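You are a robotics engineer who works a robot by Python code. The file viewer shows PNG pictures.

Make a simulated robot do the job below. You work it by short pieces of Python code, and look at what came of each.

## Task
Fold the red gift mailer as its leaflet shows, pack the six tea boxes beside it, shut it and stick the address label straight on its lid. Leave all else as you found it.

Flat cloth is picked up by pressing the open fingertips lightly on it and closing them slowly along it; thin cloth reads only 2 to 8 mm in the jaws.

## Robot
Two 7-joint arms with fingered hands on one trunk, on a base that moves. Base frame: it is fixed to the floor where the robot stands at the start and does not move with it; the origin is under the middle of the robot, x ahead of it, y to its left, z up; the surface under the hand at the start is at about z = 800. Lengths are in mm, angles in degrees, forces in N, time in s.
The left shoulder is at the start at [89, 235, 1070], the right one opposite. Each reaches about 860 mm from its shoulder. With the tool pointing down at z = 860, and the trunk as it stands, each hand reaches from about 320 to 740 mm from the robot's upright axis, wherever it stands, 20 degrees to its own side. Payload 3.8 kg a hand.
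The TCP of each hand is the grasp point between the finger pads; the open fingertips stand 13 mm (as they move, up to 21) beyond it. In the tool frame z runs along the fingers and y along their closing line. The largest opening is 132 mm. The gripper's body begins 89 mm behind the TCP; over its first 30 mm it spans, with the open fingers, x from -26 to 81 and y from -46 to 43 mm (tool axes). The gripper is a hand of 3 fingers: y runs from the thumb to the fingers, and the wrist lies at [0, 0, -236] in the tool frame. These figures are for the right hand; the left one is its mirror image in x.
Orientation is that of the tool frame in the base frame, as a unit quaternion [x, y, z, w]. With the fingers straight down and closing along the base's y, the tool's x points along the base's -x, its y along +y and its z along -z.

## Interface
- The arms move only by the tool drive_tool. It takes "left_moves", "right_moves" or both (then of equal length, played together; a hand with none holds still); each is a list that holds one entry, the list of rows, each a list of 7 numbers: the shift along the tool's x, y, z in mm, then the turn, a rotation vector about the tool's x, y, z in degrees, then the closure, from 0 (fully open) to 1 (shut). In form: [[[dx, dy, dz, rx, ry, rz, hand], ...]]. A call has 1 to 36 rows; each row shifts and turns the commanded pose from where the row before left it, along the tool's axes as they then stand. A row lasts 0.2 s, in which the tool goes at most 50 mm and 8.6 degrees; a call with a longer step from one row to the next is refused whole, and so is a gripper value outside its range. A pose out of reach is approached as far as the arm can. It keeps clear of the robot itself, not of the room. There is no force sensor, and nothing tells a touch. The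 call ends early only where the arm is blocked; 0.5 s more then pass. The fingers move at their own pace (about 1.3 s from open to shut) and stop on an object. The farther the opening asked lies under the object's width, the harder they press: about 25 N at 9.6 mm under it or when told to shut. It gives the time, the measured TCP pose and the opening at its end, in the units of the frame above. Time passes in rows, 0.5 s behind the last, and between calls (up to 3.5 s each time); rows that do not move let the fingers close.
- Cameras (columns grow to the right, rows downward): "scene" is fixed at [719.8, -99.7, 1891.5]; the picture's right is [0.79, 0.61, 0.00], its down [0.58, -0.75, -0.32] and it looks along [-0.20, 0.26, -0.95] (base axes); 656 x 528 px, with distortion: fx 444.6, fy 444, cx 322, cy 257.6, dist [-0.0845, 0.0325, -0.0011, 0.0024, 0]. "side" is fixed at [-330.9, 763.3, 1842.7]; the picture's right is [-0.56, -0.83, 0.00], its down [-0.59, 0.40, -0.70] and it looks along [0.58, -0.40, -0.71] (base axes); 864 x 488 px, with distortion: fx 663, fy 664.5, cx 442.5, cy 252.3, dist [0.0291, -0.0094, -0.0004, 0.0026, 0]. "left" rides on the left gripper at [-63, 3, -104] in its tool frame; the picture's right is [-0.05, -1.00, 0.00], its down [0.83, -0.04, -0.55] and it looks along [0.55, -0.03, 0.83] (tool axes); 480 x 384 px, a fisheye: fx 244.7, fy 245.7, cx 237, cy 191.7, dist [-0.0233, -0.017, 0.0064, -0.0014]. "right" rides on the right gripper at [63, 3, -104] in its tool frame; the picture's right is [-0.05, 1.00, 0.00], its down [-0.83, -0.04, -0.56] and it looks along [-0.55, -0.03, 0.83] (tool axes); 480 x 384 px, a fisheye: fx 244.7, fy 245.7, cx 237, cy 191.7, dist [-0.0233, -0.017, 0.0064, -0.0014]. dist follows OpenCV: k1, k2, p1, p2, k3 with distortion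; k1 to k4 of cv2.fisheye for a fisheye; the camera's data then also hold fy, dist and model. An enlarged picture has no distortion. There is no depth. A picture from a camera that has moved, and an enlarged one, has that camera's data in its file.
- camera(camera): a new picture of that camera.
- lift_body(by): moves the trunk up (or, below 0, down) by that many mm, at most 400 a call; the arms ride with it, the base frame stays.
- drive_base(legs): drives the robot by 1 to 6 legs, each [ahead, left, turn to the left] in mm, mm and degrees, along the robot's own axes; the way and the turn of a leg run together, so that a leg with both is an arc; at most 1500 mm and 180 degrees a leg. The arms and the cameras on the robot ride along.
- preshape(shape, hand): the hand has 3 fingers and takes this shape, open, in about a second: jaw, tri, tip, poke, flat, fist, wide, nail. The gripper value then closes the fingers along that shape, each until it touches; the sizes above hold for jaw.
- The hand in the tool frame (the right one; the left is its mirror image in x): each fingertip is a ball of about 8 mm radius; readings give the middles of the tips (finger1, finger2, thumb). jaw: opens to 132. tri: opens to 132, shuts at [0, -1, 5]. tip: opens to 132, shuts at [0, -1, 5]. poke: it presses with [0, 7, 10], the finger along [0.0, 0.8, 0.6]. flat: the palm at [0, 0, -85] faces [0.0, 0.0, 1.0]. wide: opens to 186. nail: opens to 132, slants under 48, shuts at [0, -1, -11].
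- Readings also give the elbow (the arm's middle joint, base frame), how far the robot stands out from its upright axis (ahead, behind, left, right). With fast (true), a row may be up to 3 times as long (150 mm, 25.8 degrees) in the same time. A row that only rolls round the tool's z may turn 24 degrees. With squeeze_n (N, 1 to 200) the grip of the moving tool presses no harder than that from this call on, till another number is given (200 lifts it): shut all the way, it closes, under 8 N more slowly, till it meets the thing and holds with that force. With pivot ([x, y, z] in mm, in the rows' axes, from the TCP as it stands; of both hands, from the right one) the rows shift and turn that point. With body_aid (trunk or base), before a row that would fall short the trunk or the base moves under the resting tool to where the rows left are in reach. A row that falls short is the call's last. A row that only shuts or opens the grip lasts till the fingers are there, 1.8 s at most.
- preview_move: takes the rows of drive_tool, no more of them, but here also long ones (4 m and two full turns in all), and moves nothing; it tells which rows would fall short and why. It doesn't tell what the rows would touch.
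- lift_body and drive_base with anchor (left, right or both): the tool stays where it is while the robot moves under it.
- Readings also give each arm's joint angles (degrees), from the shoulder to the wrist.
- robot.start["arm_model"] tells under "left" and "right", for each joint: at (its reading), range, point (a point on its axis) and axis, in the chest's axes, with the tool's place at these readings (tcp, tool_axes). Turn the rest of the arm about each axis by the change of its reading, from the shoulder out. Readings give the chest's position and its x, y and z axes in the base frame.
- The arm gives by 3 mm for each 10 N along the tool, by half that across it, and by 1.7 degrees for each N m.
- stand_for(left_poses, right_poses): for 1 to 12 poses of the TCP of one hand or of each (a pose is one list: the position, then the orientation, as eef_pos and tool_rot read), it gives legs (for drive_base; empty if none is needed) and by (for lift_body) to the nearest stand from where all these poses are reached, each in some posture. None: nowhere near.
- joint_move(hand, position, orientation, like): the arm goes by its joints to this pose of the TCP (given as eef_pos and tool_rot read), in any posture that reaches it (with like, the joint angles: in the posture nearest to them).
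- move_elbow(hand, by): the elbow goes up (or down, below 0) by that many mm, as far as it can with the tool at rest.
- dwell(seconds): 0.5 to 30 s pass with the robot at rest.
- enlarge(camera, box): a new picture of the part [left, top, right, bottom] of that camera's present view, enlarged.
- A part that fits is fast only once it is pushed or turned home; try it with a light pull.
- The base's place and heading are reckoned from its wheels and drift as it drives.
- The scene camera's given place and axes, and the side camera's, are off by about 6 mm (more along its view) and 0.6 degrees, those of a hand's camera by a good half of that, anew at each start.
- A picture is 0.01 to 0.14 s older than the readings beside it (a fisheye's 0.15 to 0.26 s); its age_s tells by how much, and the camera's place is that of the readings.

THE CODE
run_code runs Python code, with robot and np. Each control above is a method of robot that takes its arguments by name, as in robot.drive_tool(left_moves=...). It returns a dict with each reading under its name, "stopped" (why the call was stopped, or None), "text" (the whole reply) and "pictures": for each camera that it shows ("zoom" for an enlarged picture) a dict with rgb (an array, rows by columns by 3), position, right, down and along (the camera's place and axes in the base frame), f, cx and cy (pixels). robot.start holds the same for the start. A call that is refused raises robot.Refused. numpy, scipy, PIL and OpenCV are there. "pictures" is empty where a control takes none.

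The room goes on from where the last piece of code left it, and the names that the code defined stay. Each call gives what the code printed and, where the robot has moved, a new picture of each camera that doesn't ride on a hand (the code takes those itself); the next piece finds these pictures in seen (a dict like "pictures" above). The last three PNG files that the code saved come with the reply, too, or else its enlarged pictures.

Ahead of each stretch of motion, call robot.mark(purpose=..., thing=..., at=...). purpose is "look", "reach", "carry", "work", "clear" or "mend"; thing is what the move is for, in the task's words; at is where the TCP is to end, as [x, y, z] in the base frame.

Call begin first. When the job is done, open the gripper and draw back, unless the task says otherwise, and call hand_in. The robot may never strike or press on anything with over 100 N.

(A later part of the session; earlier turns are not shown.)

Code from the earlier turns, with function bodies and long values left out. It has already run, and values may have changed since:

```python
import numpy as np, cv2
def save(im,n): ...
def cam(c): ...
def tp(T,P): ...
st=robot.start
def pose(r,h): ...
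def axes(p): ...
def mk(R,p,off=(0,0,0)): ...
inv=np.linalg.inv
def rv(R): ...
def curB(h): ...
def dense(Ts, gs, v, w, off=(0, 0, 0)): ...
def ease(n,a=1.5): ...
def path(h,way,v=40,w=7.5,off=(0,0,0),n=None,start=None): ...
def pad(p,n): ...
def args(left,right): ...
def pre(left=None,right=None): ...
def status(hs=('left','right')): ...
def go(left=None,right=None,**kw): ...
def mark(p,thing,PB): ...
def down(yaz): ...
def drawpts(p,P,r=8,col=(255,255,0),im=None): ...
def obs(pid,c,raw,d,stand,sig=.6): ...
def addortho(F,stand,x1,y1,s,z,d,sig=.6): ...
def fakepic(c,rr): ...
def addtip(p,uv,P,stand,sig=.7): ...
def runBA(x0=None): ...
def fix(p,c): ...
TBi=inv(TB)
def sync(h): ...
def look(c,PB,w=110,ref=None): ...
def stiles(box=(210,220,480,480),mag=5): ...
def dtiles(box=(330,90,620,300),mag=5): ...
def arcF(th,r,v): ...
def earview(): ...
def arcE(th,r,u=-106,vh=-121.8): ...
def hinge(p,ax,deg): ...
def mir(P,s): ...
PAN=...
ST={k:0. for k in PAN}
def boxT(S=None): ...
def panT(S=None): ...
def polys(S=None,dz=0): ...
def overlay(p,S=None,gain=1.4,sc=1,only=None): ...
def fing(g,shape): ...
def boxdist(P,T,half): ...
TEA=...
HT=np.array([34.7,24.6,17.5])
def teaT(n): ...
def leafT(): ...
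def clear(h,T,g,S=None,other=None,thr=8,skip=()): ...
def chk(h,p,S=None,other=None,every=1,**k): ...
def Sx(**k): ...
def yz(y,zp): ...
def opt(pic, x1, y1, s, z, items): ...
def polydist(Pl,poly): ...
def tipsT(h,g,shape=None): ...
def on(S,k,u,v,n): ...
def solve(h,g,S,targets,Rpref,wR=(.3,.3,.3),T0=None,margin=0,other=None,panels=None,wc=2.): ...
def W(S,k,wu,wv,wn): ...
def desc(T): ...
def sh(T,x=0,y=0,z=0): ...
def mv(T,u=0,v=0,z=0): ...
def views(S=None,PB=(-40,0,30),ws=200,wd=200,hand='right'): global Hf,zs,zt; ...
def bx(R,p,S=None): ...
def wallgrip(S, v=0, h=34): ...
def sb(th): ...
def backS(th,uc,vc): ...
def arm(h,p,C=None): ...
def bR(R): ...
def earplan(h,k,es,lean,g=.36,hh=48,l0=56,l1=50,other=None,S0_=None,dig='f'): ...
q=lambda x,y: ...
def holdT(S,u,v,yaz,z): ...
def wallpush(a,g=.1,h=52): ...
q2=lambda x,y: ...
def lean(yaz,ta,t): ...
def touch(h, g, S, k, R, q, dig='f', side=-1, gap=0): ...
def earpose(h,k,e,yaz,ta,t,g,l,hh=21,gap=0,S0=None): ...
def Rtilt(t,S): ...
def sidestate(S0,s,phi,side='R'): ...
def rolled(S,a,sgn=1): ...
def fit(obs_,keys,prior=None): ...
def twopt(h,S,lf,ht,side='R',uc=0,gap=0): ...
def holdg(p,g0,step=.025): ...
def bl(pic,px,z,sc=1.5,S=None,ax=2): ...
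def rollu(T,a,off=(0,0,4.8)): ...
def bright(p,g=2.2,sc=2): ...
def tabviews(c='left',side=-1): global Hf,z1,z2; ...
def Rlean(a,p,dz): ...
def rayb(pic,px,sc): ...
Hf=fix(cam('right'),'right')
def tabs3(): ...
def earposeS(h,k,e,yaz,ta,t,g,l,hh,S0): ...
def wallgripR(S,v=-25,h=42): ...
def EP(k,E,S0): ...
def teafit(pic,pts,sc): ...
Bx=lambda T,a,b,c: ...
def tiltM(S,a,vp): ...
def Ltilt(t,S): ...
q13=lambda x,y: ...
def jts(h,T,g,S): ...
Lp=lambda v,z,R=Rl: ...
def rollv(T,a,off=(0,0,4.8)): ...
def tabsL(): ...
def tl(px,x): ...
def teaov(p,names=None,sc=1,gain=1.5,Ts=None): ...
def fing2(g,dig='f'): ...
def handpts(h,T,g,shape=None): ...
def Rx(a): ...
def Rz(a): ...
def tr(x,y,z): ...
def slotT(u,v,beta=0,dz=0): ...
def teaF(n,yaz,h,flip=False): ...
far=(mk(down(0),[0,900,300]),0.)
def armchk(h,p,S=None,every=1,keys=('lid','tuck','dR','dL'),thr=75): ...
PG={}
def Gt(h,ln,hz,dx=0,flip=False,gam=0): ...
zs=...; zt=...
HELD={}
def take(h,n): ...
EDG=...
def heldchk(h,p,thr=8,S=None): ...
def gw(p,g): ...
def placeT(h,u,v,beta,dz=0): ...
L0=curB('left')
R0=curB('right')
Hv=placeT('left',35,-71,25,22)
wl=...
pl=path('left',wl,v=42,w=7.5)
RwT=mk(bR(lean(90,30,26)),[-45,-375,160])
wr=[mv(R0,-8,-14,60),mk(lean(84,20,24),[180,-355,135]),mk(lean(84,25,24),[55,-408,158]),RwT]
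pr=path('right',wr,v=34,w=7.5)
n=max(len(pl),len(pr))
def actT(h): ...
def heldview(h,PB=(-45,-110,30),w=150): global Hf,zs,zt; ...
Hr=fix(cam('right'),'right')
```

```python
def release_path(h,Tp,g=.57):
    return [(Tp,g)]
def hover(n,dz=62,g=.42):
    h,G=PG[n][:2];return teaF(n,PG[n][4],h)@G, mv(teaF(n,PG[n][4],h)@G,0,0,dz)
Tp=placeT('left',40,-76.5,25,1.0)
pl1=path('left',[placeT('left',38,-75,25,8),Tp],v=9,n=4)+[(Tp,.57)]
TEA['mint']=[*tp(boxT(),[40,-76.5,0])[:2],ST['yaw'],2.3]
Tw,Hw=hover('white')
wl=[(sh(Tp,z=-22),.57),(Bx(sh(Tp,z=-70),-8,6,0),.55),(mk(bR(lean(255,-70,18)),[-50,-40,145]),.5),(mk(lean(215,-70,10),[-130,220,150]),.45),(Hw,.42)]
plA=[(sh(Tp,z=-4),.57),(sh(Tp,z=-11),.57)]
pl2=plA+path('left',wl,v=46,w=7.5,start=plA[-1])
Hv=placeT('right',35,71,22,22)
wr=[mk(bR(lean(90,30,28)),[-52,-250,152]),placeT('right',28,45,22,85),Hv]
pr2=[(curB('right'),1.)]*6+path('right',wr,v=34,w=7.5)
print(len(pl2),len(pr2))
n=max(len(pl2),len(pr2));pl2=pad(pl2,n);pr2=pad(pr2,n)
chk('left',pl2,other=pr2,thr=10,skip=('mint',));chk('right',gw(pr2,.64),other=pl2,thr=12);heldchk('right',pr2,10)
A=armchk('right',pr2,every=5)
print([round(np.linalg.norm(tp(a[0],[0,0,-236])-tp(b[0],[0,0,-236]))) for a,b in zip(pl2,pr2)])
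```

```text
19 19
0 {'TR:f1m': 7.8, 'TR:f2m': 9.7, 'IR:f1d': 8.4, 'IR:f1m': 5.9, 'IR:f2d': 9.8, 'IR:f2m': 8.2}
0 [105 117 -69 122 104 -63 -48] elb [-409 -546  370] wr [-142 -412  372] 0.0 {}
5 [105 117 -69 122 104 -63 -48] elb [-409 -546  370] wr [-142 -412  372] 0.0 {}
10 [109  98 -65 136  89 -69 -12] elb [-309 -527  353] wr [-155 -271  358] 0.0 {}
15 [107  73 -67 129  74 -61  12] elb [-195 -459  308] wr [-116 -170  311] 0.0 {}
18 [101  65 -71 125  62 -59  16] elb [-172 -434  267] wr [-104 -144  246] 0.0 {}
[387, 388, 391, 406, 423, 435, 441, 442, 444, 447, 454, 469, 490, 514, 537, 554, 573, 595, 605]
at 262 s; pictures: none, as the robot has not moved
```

```python
mark('carry','mint tea box',Tp)
go(pl1)
mark('carry','jasmine tea box',placeT('right',40,76,22))
go(pl2,pr2)
heldview('right',(-30,-95,30),150)
Hl=fix(cam('left'),'left');save(teaov(Hl,['white','green'],sc=2,gain=1.0),'c')
```

```text
t 264.0
left tcp [ -15.6 -164.5   39.9] err [ 0.7 -0.4 -1.5] rot [ 0.2  0.1 -0.2] w 55.5 
   tips [[-32.1, -197.8, 48.9], [-7.8, -199.9, 52.5], [-9.7, -133.8, 21.0]] tool [[-11.8, 36.0, 5.3], [12.8, 35.9, 4.6], [0.4, -36.3, 4.0]] 
   q [112.  29. -74.  86. -93.  63. 164.] elbow [-106.  229.  256.]
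right tcp [ -44.5 -375.7  157.6] err [ 0.5 -0.7 -2.4] rot [ 0.3 -0.3  0.1] w 45.0 
   tips [[-50.4, -343.1, 155.2], [-28.3, -346.7, 164.7], [-46.0, -406.8, 147.1]] tool [[12.4, 30.4, 5.0], [-11.9, 31.4, 5.1], [-0.6, -32.7, 3.8]] 
   q [105. 117. -70. 122. 105. -62. -49.] elbow [-411. -544.  370.]
t 268.2
left tcp [-205.2  413.6   95.1] err [ 1.3 -1.   0.7] rot [0.2 0.2 0.1] w 75.7 
   tips [[-250.8, 425.5, 89.2], [-251.2, 402.9, 92.0], [-158.1, 410.7, 91.3]] tool [[-11.1, 46.0, 4.6], [11.7, 45.6, 4.9], [0.8, -47.2, 3.8]] 
   q [ 96. 131. -75. 130. -64.  74.  18.] elbow [-484.  525.  390.]
right tcp [ -3.7 -45.5  58.8] err [-1.3 -0.5  1.1] rot [-0.1 -0.1  0.2] w 45.0 
   tips [[-8.6, -13.6, 66.6], [13.2, -20.7, 74.6], [-5.8, -71.9, 39.1]] tool [[12.4, 30.4, 5.0], [-11.9, 31.4, 5.1], [-0.6, -32.7, 3.8]] 
   q [102.  66. -72. 126.  62. -58.  16.] elbow [-176. -434.  269.]
at 268 s; pictures: scene, side, b.png, a.png, c.png
```

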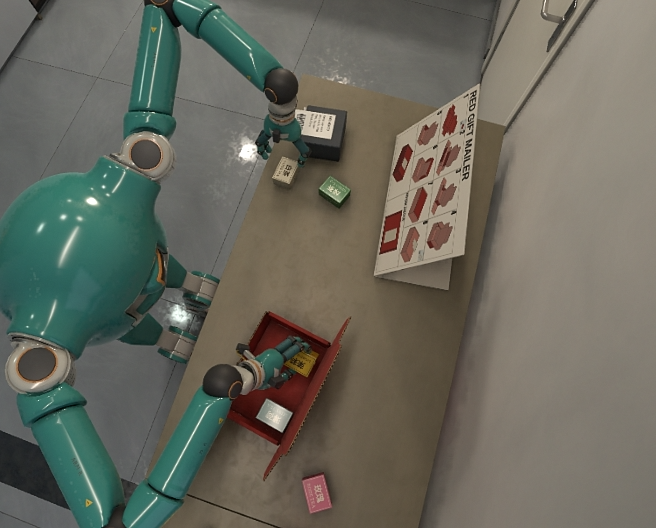

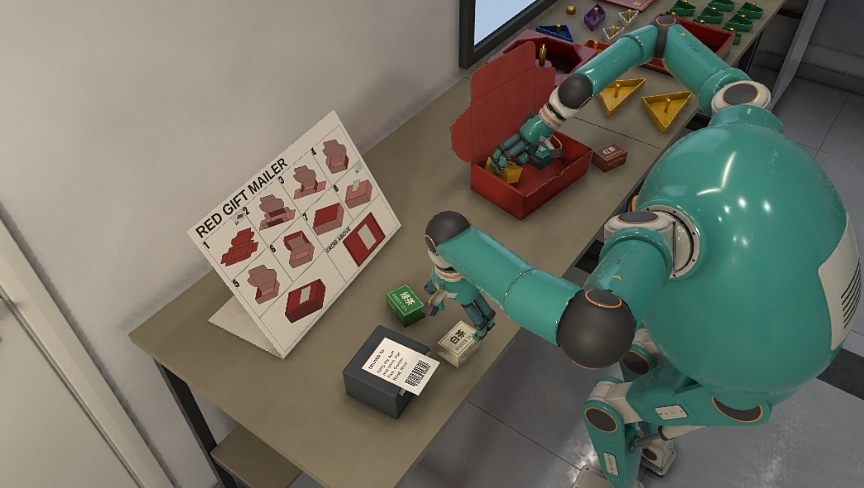

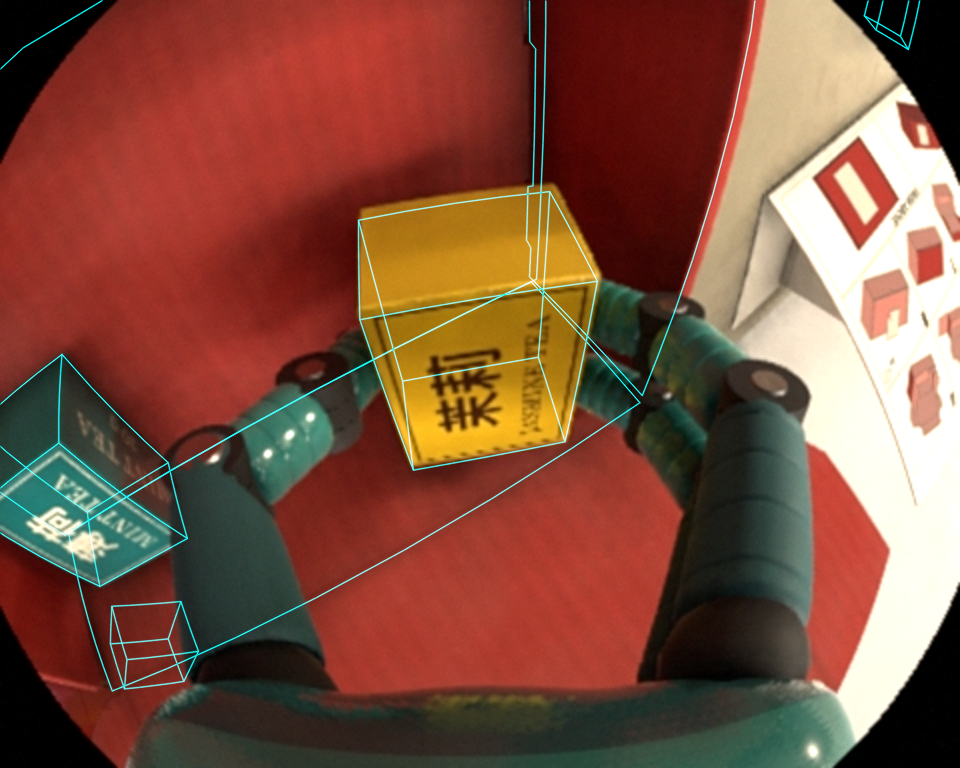

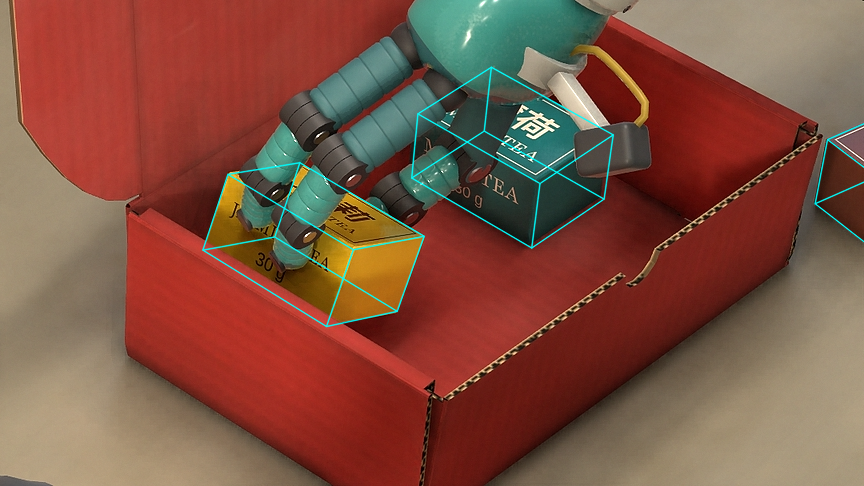

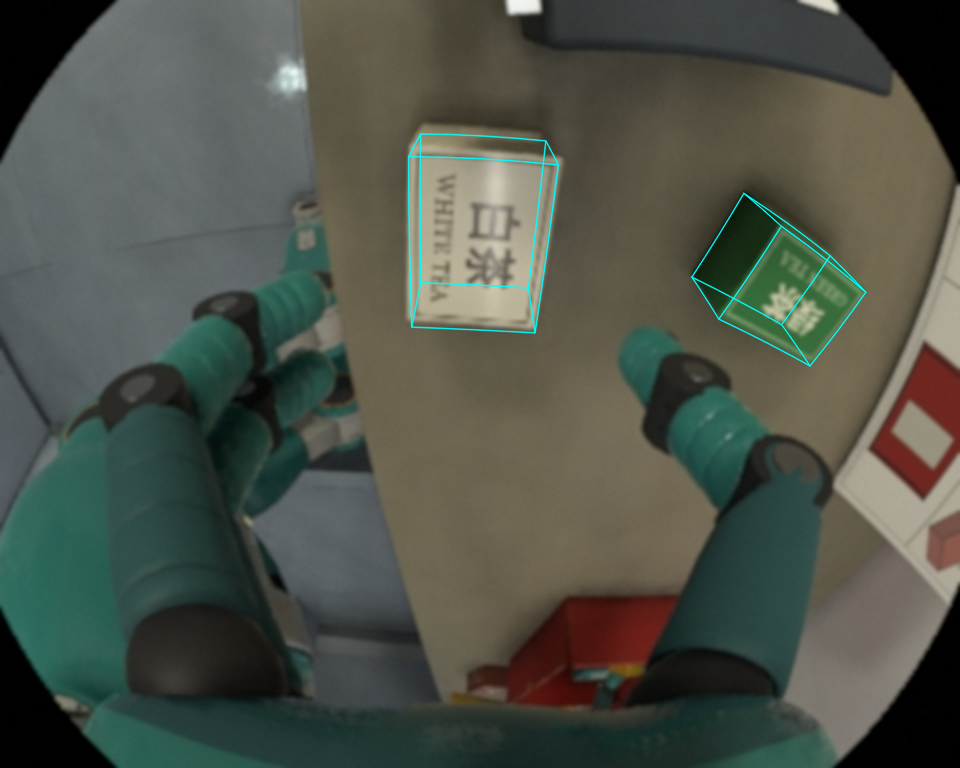

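```python
Hl=fix(cam('left'),'left');save(teaov(Hl,['white','green'],sc=2,gain=1.2),'c')
Hr=fix(cam('right'),'right')
def toolpose(p,h):
    # tool pose implied by the picture's camera data
    Rw=axes(p['raw']);return p['raw']['position']
print(toolpose(Hr,'right'),tp(pose(st,'right'),[63,3,-104]));print(toolpose(Hl,'left'),tp(pose(st,'left'),[-63,3,-104]))
Tp=placeT('right',40.5,76.5,22,-.5);print(clear('right',Tp,.57,other=far,thr=14))
save(teaov(Hr,Ts=[actT('right')],sc=2,gain=1.4),'b')
```

```text
[ 536.7 -111.7  925.8] [ 539.4 -112.3  926.3]
[262.7 382.4 992.2] [264.1 381.4 991.9]
{'table:thtip': 5.7, 'table:thd': 9.1, 'floor:thtip': 3.5, 'floor:thd': 6.9, 'eBL:f1tip': 11.3, 'eBL:f1d': 9.1, 'eBL:f1m': 7.0, 'eBL:f2d': 13.5, 'eBL:f2m': 11.9, 'SL:f1d': 12.1, 'SL:f1m': 9.7, 'TL:f1d': 9.6, 'TL:f1m': 4.5, 'TL:f2d': 10.8, 'TL:f2m': 8.1, 'IL:f1tip': 6.1, 'IL:f1d': 3.9, 'IL:f1m': 1.5, 'IL:f2tip': 10.5, 'IL:f2d': 8.3, 'IL:f2m': 6.1}
at 268 s; pictures: c.png, b.png
```

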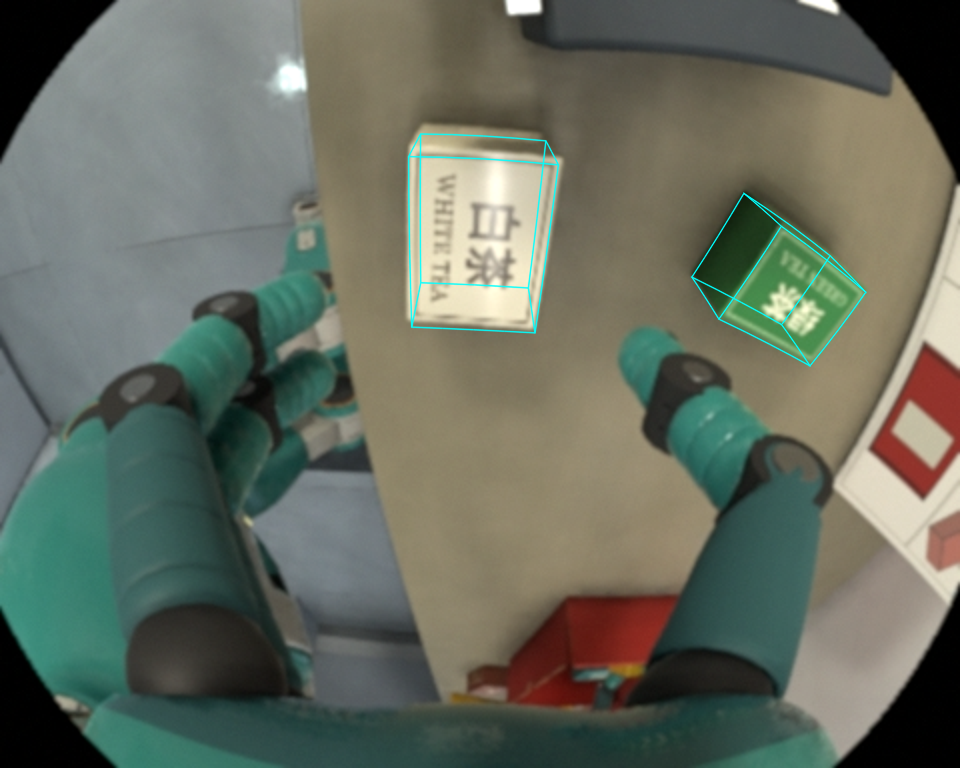

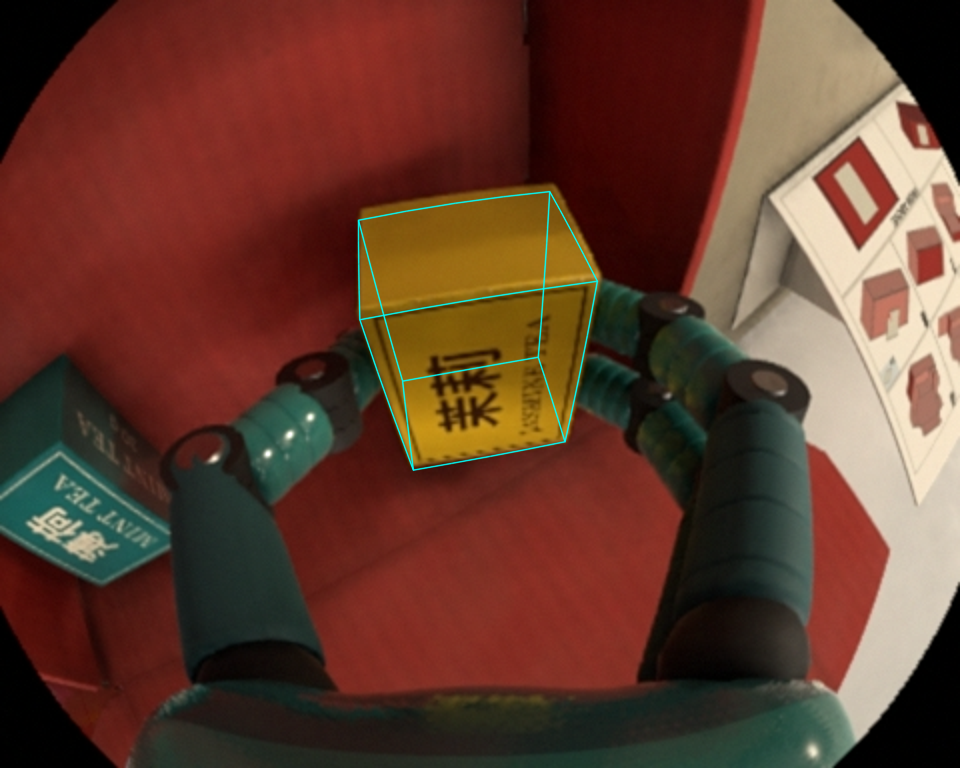

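```python
TEA['white']=[-206,416.2,88,0]
G=Gt('left',8,29.5);PG['white']=('left',G,None,None,178,None)
Tw=mv(teaF('white',178,'left')@G,-.8,0,1.0)
pl=path('left',[(mv(Tw,0,0,25),.45),(Tw,.5)],v=20,n=6)+[(Tw,1.)]
Tp=placeT('right',42.5,75.5,22,-.3)
pr=path('right',[placeT('right',40,74,22,8),Tp],v=9,n=6)+[(Tp,.575)]
mark('carry','jasmine tea box',Tp)
go(pl,pr)
TEA['jasmine']=[*tp(boxT(),[39.5,76,0])[:2],ST['yaw'],2.3]
Hl=fix(cam('left'),'left');Hr=fix(cam('right'),'right')
save(np.hstack([teaov(Hl,['white'],sc=1.7,gain=1.1),teaov(Hr,['jasmine','mint'],sc=1.7,gain=1.6)]),'b')
```

```text
t 271.1
left tcp [-207.5  417.4   34.8] err [-0.2  0.5  0.9] rot [0.2 0.3 0.1] w 46.0 
   tips [[-238.1, 430.0, 28.5], [-238.3, 405.2, 31.9], [-176.0, 416.2, 30.6]] tool [[-12.3, 31.0, 4.9], [12.7, 30.3, 4.9], [-0.4, -31.6, 4.0]] 
   q [ 92. 128. -83. 131. -71.  63.  18.] elbow [-467.  533.  384.]
right tcp [  2.8 -42.4  35.7] err [-2.8 -0.6  0.3] rot [-0.1 -0.1  0.2] w 56.0 
   tips [[-1.1, -5.4, 46.3], [21.4, -13.2, 52.9], [-0.3, -71.8, 13.1]] tool [[12.3, 36.3, 5.3], [-12.3, 36.0, 6.5], [0.2, -37.0, 4.4]] 
   q [ 99.  64. -73. 123.  59. -57.  16.] elbow [-171. -431.  252.]
at 271 s; pictures: scene, side, b.png
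```

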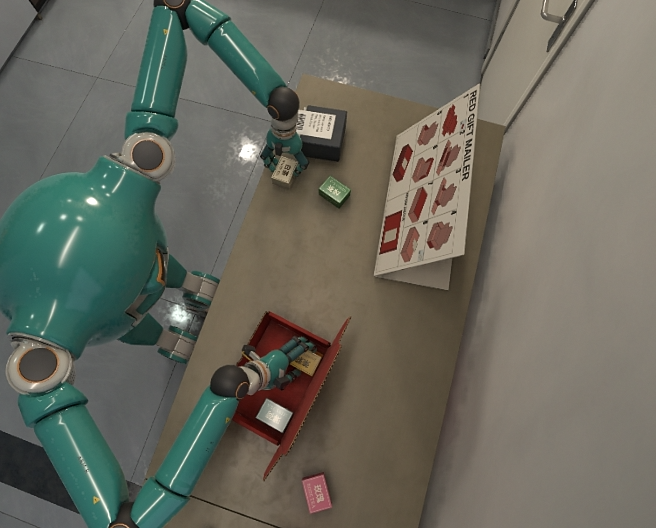

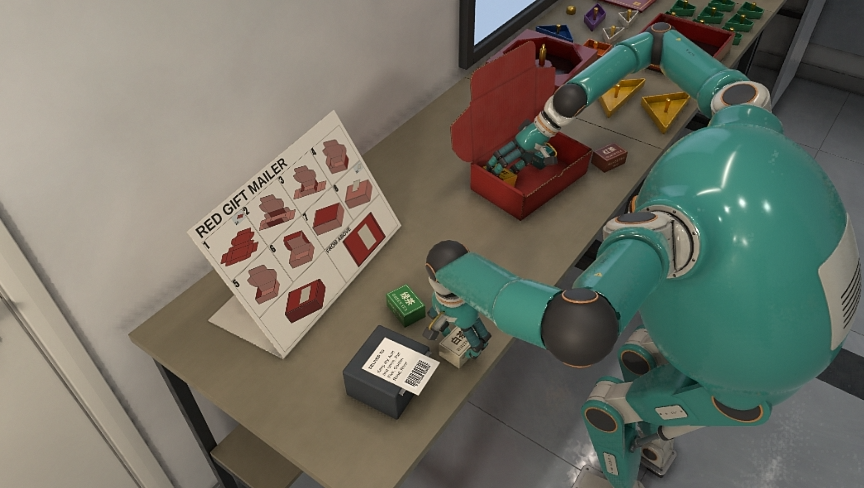

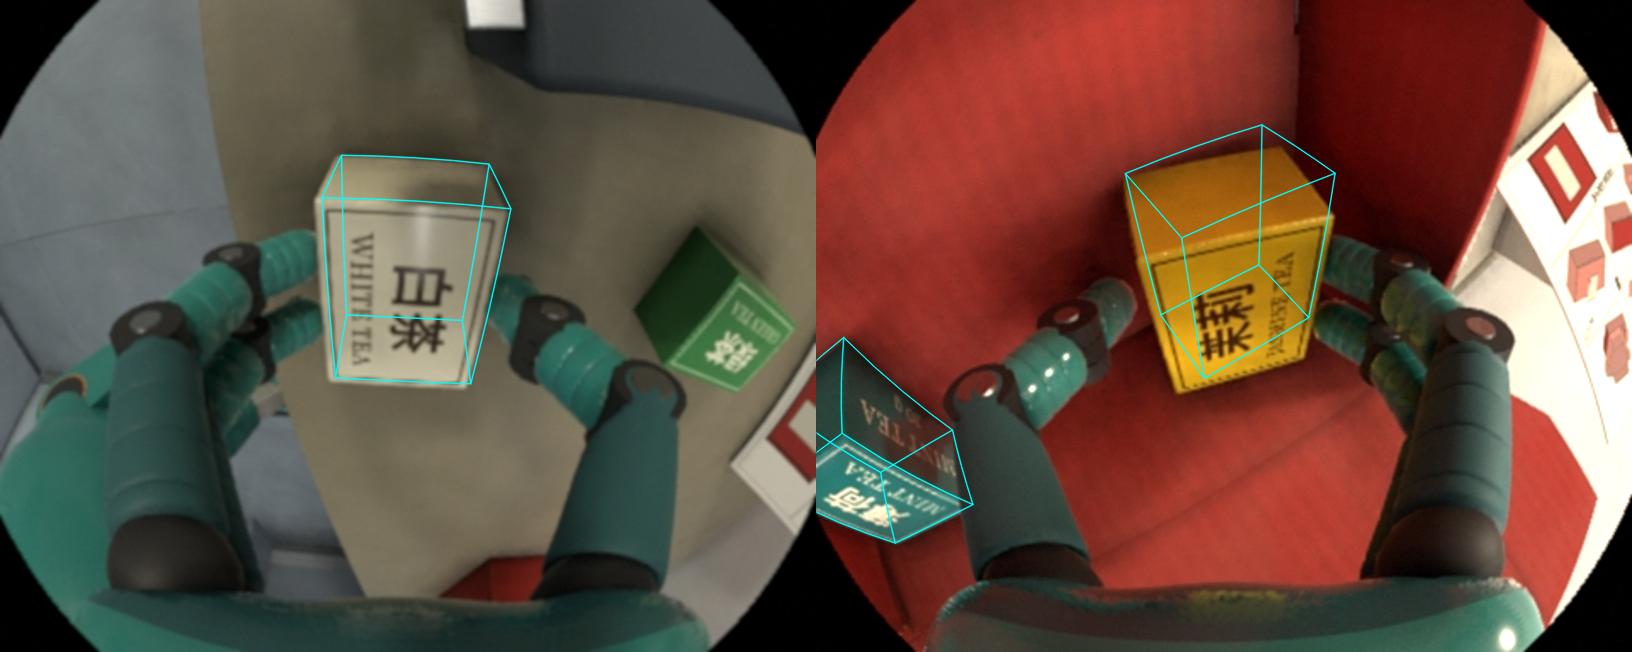

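```python
TEA['white']=[-207.2,416,88,0];take('left','white')
L0=curB('left');R0=curB('right')
Tr,Hr_=hover('rose')
prA=[(Bx(R0,0,-1,4),.575),(Bx(R0,0,-3.5,11),.575),(Bx(R0,0,-7,21),.57)]
wr=[(Bx(R0,-6,-26,70),.55),(mk(bR(lean(85,40,20)),[-45,-190,140]),.55),(mk(lean(62,30,8),[-35,-345,145]),.5),(mk(lean(45,0,4),[55,-385,135]),.45),(Hr_,.42)]
pr=prA+path('right',wr,v=44,w=7.5,start=prA[-1])
Hv=placeT('left',35,0,0,45)
wl=[mv(L0,3,-10,50),mk(lean(200,-70,9),[-160,290,130]),mk(bR(lean(255,-15,9)),[-65,40,142]),placeT('left',31,12,0,92),Hv]
pl=path('left',wl,v=40,w=7.5);pl=[(L0,1.)]*2+pl
print(len(pl),len(pr));n=max(len(pl),len(pr));pl=pad(pl,n);pr=pad(pr,n)
chk('left',gw(pl,.64),other=pr,thr=10);heldchk('left',pl,12)
chk('right',pr,other=pl,thr=12,skip=('jasmine','floor','table'))
print([round(np.linalg.norm(tp(a[0],[0,0,-236])-tp(b[0],[0,0,-236]))) for a,b in zip(pl,pr)])
A=armchk('right',pr+[(Tr,.5)],every=5);A=armchk('left',pl+[(placeT('left',39,0,0),1)],every=7)
r=robot.preview_move(**args(pl+[(placeT('left',39,0,0),1)],pad(pr,n+1)));print(r['text'][:60])
```

```text
20 18
held 0 {'table': -1.2}
held 1 {'table': -1.2}
0 {'eBL:f1d': 11.3, 'eBL:f1m': 9.9, 'SL:f1m': 11.8, 'TL:f1d': 9.6, 'TL:f1m': 5.9, 'TL:f2m': 10.7, 'IL:f1tip': 8.3, 'IL:f1d': 6.1, 'IL:f1m': 3.6, 'IL:f2d': 10.5, 'IL:f2m': 9.1}
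1 {'TL:f1d': 10.8, 'TL:f1m': 8.7, 'IL:f1tip': 10.8, 'IL:f1d': 8.6, 'IL:f1m': 7.1}
[603, 604, 607, 600, 586, 568, 548, 534, 531, 528, 526, 516, 494, 469, 428, 369, 310, 265, 255, 254]
0 [100  64 -73 123  60 -57  15] elb [-169 -430  257] wr [ -96 -141  228] 0.0 {}
5 [109  78 -67 129  81 -65   6] elb [-213 -473  321] wr [-117 -189  327] 0.0 {}
10 [109  98 -68 115 104 -83 -22] elb [-307 -526  350] wr [ -76 -338  377] 0.0 {}
15 [113  70 -75  70  95 -93 -11] elb [-182 -440  320] wr [  98 -337  346] 0.0 {}
20 [108  62 -77  66  92 -86  -5] elb [-155 -408  284] wr [ 120 -292  266] 0.0 {}
0 [ 92 128 -84 131 -71  63  18] elb [-468  532  386] wr [-206  450  268] 0.0 {}
7 [104 106 -61 136 -68  80  81] elb [-354  534  359] wr [-166  301  365] 0.0 {}
14 [124  49 -72 109 -83  90 157] elb [-128  322  350] wr [-88  27 375] 0.0 {}
20 [121  24 -81  81 -92  83 164] elb [-109  192  294] wr [-39 -98 272] 0.0 {}
every row is in reach
left fingertips at the last pose, as n
at 271 s; pictures: scene, side
```

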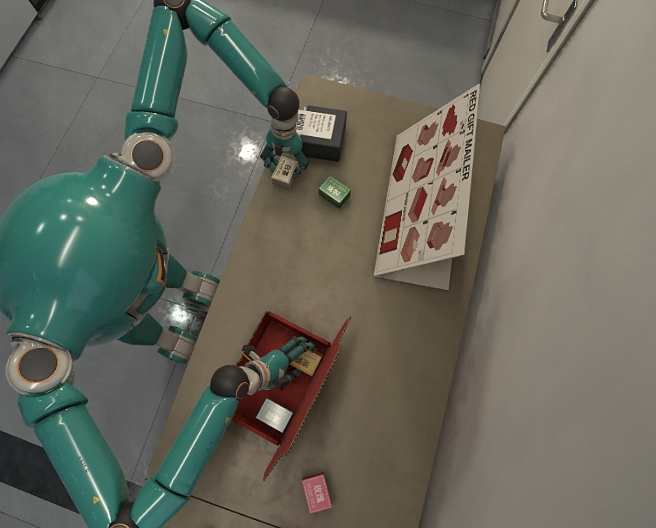

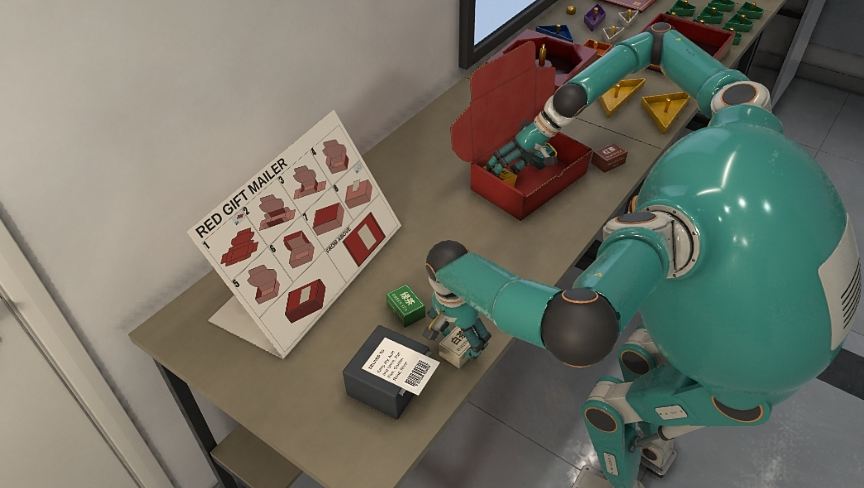

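```python
mark('carry','white tea box',placeT('left',39,0,0))
go(pl,pr)
def fresh(h):
    # settled tool pose from the hand camera's own data
    p=cam(h);m=1 if h=='right' else -1
    T=pose(st,h).copy();T[:3,3]+=np.array(p['position'])-tp(T,CAMOFF[h]);return TBi@T,fix(p,h)
CAMOFF={h:tp(inv(pose(robot.start,h)),robot.start['pictures'][h]['position']) for h in('left','right')} if 'left' in robot.start['pictures'] else {'left':[-63,3,-104],'right':[63,3,-104]}
print(CAMOFF)
def heldview(h,PB=(-45,-110,30),w=150):
    global Hf,zs
    Ta,Hf=fresh(h);Ts=[Ta@inv(HELD[h][1])]+[teaT(n) for n in TEA if np.hypot(TEA[n][0]-ST['u'],TEA[n][1]-ST['v'])<130]
    print('settled err',(Ta-curB(h))[:3,3].round(1),'held in box frame',(inv(boxT())@Ts[0])[:3,3].round(1))
    im=teaov(Hf,Ts=Ts,sc=2,gain=1.7);ov=overlay(Hf,ST,sc=2,gain=1.7,only=['floor']);save(np.maximum(im,ov),'b')
    zs=look('side',PB,w);save(teaov(zs,Ts=Ts,gain=1.5),'a')
heldview('left',(-30,-95,30))
Hr=fix(cam('right'),'right');save(teaov(Hr,['rose'],sc=2,gain=1.2),'c')
```

```text
t 275.6
left tcp [ -12.2 -103.5   81.6] err [-0.5  0.4 -1.5] rot [-0.1  0.  -0.2] w 45.8 
   tips [[-28.1, -130.5, 75.2], [-4.0, -135.6, 78.7], [-7.2, -73.1, 77.7]] tool [[-12.1, 29.1, 5.0], [12.7, 30.3, 4.9], [-0.4, -30.9, 3.6]] 
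   q [124.  26. -76.  81. -90.  88. 164.] elbow [-108.  195.  312.]
right tcp [ 124.2 -301.8   94.7] err [-3.1  0.3  2.3] rot [ 0.2  0.1 -0.2] w 75.9 
   tips [[155.9, -266.4, 89.6], [167.5, -287.5, 89.4], [85.0, -328.4, 91.4]] tool [[12.0, 46.0, 4.5], [-12.0, 43.9, 5.9], [-0.2, -47.4, 3.3]] 
   q [114.  63. -77.  66.  95. -92.  -6.] elbow [-157. -408.  313.]
{'left': array([ -60.8,    4. , -103.3]), 'right': array([  64.6,    2.9, -102.5])}
settled err [-1.3  1.8 -1.5] held in box frame [33.4  1.5 62.1]
at 276 s; pictures: scene, side, b.png, a.png, c.png
```

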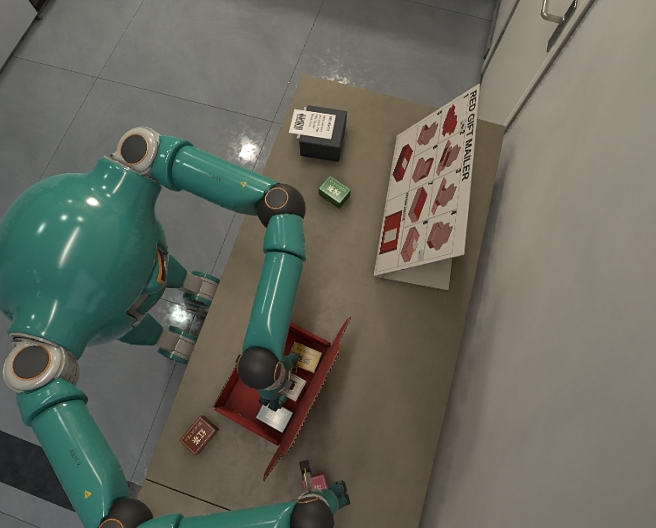

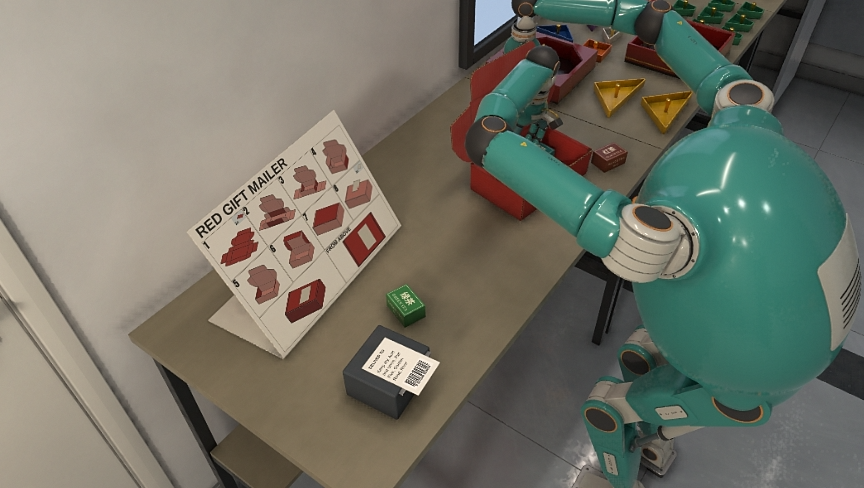

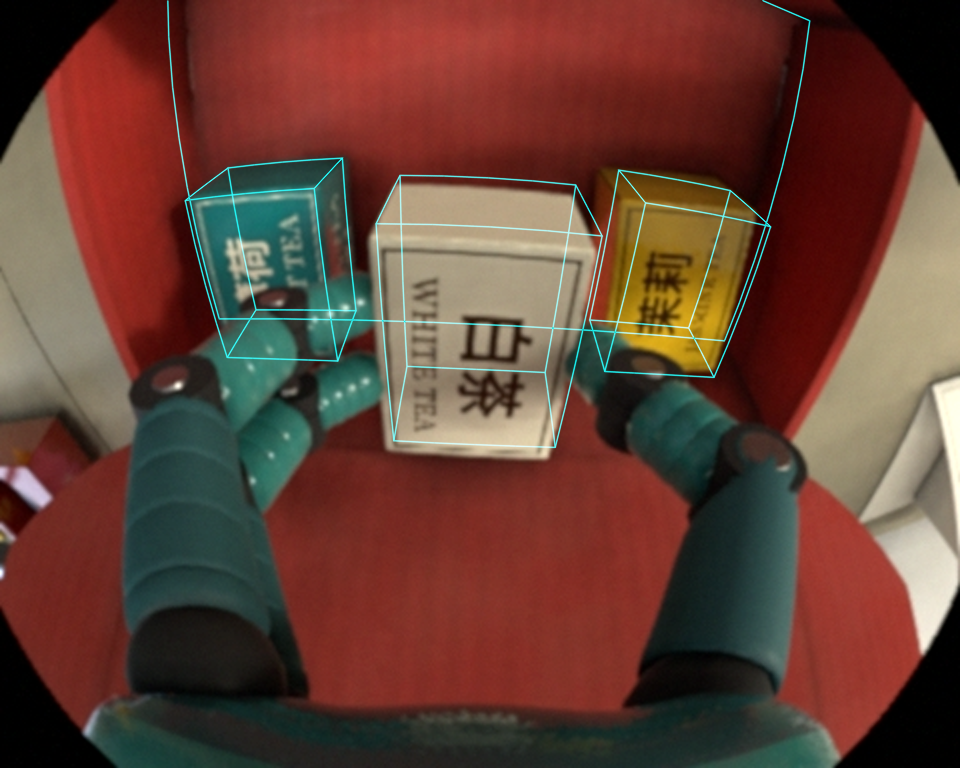

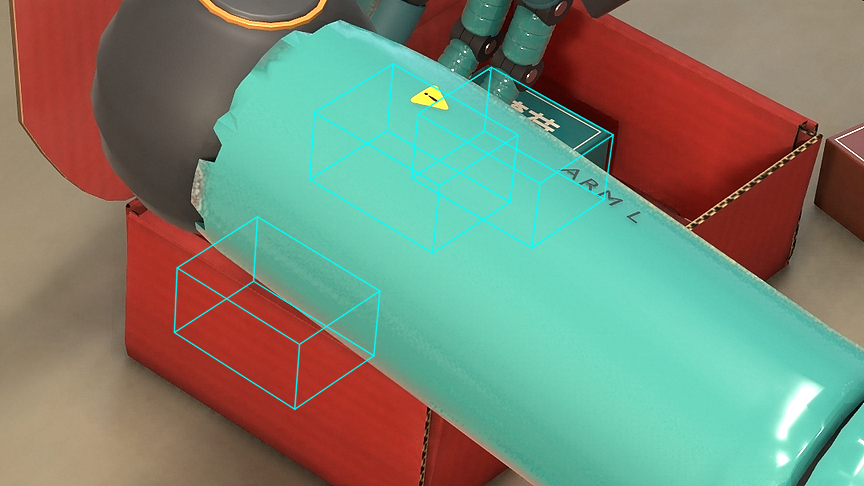

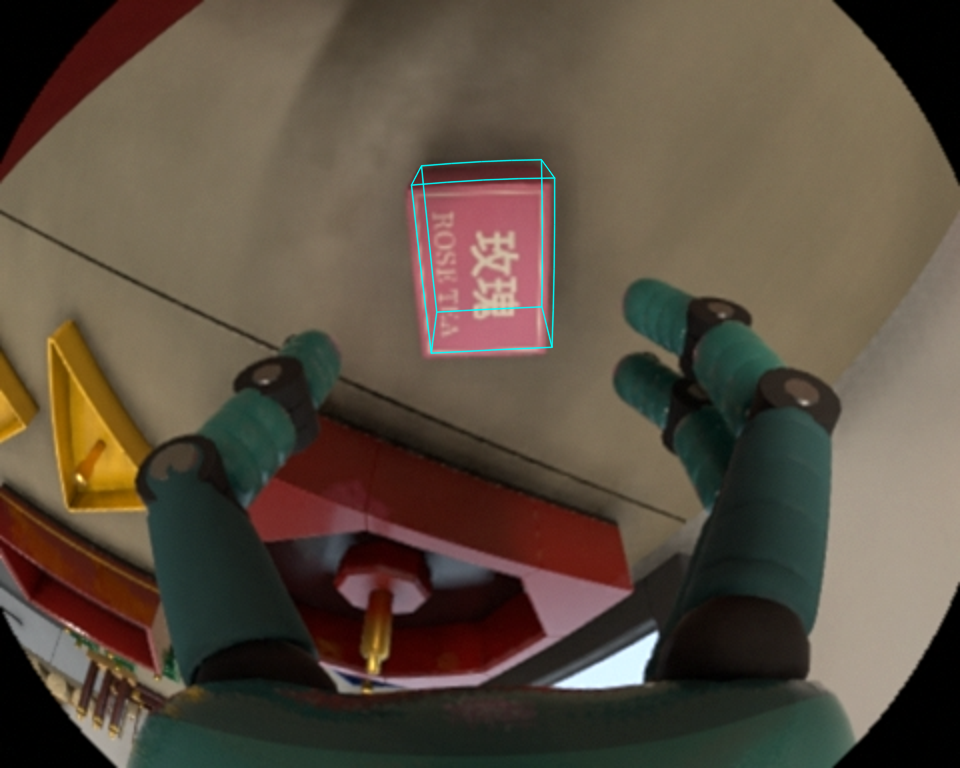

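```python
TEA['jasmine']=[*tp(boxT(),[39,71.5,0])[:2],ST['yaw'],2.3];TEA['rose']=[127.3,-304.4,-56,0]
Tp=placeT('left',40,-1.2,0,1.0)
print(clear('left',Tp,.58,other=far,thr=9))
pl=path('left',[placeT('left',37,-1.2,0,14),Tp],v=13,n=6)+[(Tp,.58)]
Tr=mv(hover('rose')[0],2.6,-.3,-1.5)
pr=path('right',[(mv(Tr,0,0,25),.45),(Tr,.5)],v=20,n=6)+[(Tr,1.)]
print(len(pl),len(pr))
mark('carry','white tea box',Tp)
go(pl,pr)
TEA['white']=[*tp(boxT(),[39.5,-1,0])[:2],ST['yaw'],2.3]
Hl=fix(cam('left'),'left');Hr=fix(cam('right'),'right')
save(np.hstack([teaov(Hl,['white','mint','jasmine'],sc=1.7,gain=1.5),teaov(Hr,['rose'],sc=1.7,gain=1.3)]),'b')
```

```text
{'mint:f1tip': 6.1, 'mint:f1d': 1.3, 'mint:f1m': 5.8, 'mint:f2tip': 6.1, 'mint:f2d': 3.5, 'jasmine:thtip': 3.3, 'jasmine:thd': 2.5}
7 7
t 278.4
left tcp [  -7.1 -106.3   38.1] err [-0.1 -0.4 -1. ] rot [-0.1  0.2  0.1] w 54.1 
   tips [[-23.8, -139.8, 32.0], [0.2, -142.8, 35.0], [-1.3, -70.6, 34.1]] tool [[-12.0, 35.6, 4.8], [12.3, 34.9, 5.1], [-0.2, -36.2, 3.7]] 
   q [120.  24. -79.  80. -94.  84. 164.] elbow [-109.  191.  287.]
right tcp [ 128.2 -305.8   28.6] err [-1.9 -1.6 -0.3] rot [ 0.2  0.1 -0.2] w 45.2 
   tips [[147.3, -277.9, 22.8], [161.6, -298.5, 24.3], [103.1, -323.1, 24.6]] tool [[12.8, 31.3, 5.2], [-12.3, 31.8, 4.9], [-0.2, -30.5, 4.0]] 
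   q [108.  62. -77.  66.  92. -86.  -6.] elbow [-156. -407.  282.]
at 278 s; pictures: scene, side, b.png
```

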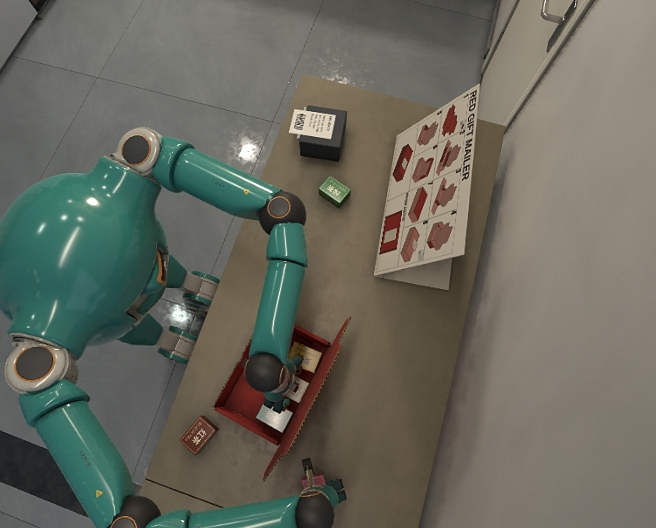

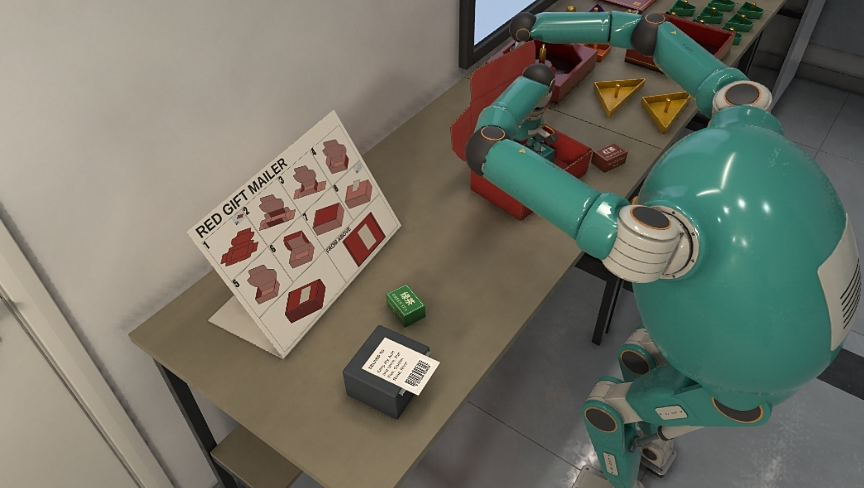

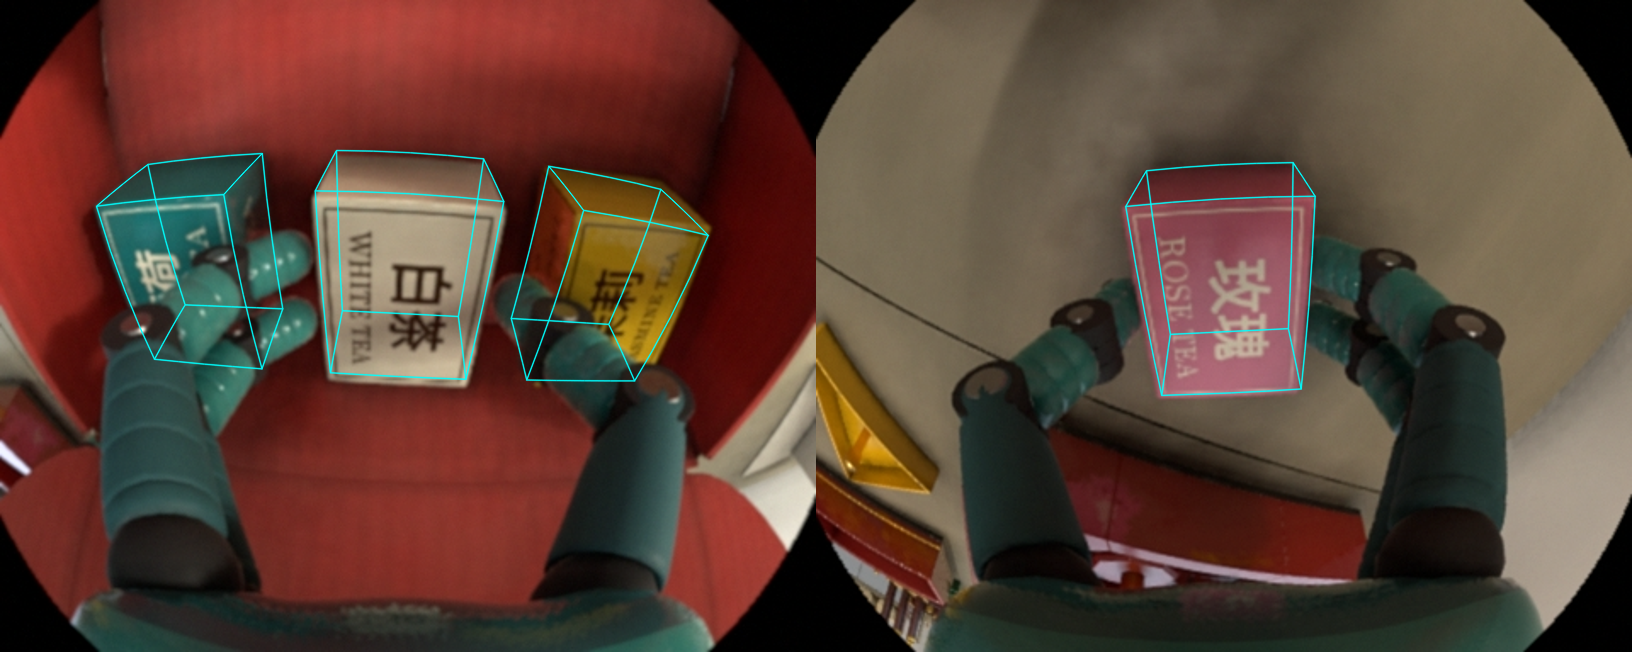

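```python
TEA['white']=[*tp(boxT(),[41,-1,0])[:2],ST['yaw'],2.3];TEA['rose']=[127.5,-305,-56,0]
take('right','rose')
L0=curB('left');R0=curB('right')
Tg,Hg=hover('green')
plA=[(mv(L0,z=4),.58),(mv(L0,z=13),.58)]
wl=[(Bx(L0,-4,3,60),.56),(mk(bR(lean(268,-20,9)),[-30,-30,135]),.52),(mk(lean(255,-40,6),[-75,220,150]),.46),(Hg,.42)]
pl=plA+path('left',wl,v=46,w=7.5,start=plA[-1])
Hv=placeT('right',-35.5,71,25,24)
wr=[mv(R0,-4,-8,55),mk(lean(46,30,6),[65,-385,140]),mk(lean(62,55,11),[-45,-355,152]),mk(bR(lean(86,82,20)),[-85,-200,148]),placeT('right',-36,48,25,84),Hv]
pr=path('right',wr,v=44,w=7.5)
print(len(pl),len(pr));n=max(len(pl),len(pr));pl=pad(pl,n);pr=pad(pr,n)
chk('left',pl,other=pr,thr=10,skip=('white','mint','jasmine'));chk('right',gw(pr,.64),other=pl,thr=12);heldchk('right',pr,12)
print([round(np.linalg.norm(tp(a[0],[0,0,-236])-tp(b[0],[0,0,-236]))) for a,b in zip(pl,pr)])
A=armchk('right',pr,every=6);A=armchk('left',pl,every=7)
r=robot.preview_move(**args(pl+[(Tg,.5)],pr+[(placeT('right',-33,76,25),1)]));print(r['text'][:60])
```

```text
16 17
held 15 {'jasmine': 7.7}
held 16 {'F': 11.6, 'jasmine': 5.1}
[254, 261, 280, 320, 377, 416, 453, 481, 497, 510, 522, 531, 537, 540, 540, 543, 542]
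0 [110  62 -77  66  93 -88  -6] elb [-154 -409  290] wr [ 123 -295  284] 0.0 {}
6 [108 101 -68 107 109 -85 -27] elb [-321 -533  350] wr [ -58 -395  384] 0.0 {}
12 [113  83 -67 126 107 -69  -9] elb [-232 -486  338] wr [-106 -216  358] 0.0 {}
16 [109  65 -74 123  89 -62   4] elb [-164 -425  295] wr [ -97 -134  277] 0.0 {}
0 [120  24 -79  81 -93  85 164] elb [-107  191  290] wr [-38 -99 277] 0.0 {}
7 [119  62 -67 115 -81  91 159] elb [-154  390  339] wr [-85 101 379] 0.0 {}
14 [101 104 -69 113 -76  83 105] elb [-341  534  346] wr [-78 392 335] 0.0 {}
16 [100 105 -70 111 -77  82 102] elb [-344  535  346] wr [-75 405 328] 0.0 {}
every row is in reach
left fingertips at the last pose, as n
at 278 s; pictures: scene, side
```

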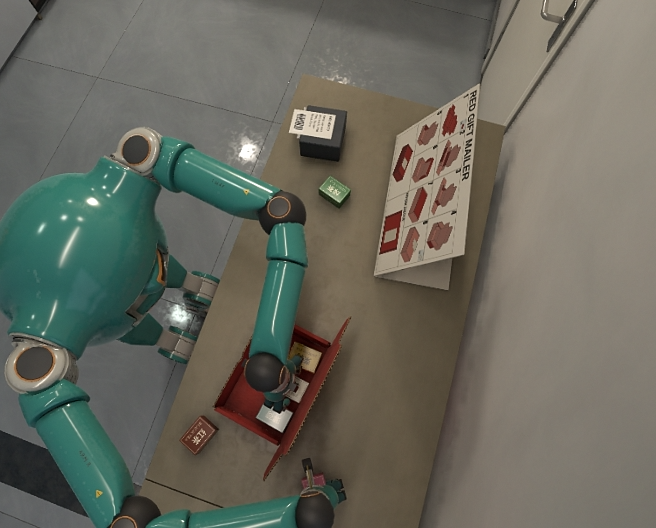

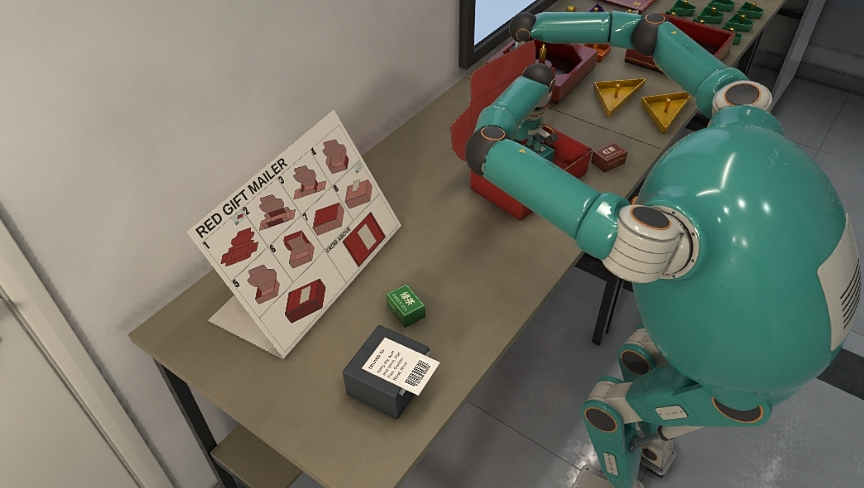

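```python
Gg=PG['green'][1];Tt=slotT(-33,-76,25)@Gg
pt=path('left',[mv(L0,z=90),slotT(-36,-52,25,80)@Gg,Tt],v=45,w=8)
r=robot.preview_move(**args(pt,None));print(r['text'][:400])
A=armchk('left',pt,every=3)
```

```text
every row is in reach
left fingertips at the last pose, as now bent (base frame): [[578.0, -224.0, 852.0], [602.0, -219.0, 853.0], [579.0, -158.0, 824.0]]
0 [122  25 -78  81 -92  86 164] elb [-108  192  298] wr [-38 -99 292] 0.0 {}
3 [124  31 -70  88 -86  86 166] elb [-108  223  321] wr [-55 -69 359] 0.0 {}
6 [127  38 -85 101 -77  56 171] elb [-113  255  343] wr [-84 -40 303] 0.2 {}
8 [129  34 -95 100 -77  46 171] elb [-112  232  345] wr [-84 -53 255] 0.0 {}
at 278 s; pictures: scene, side
```

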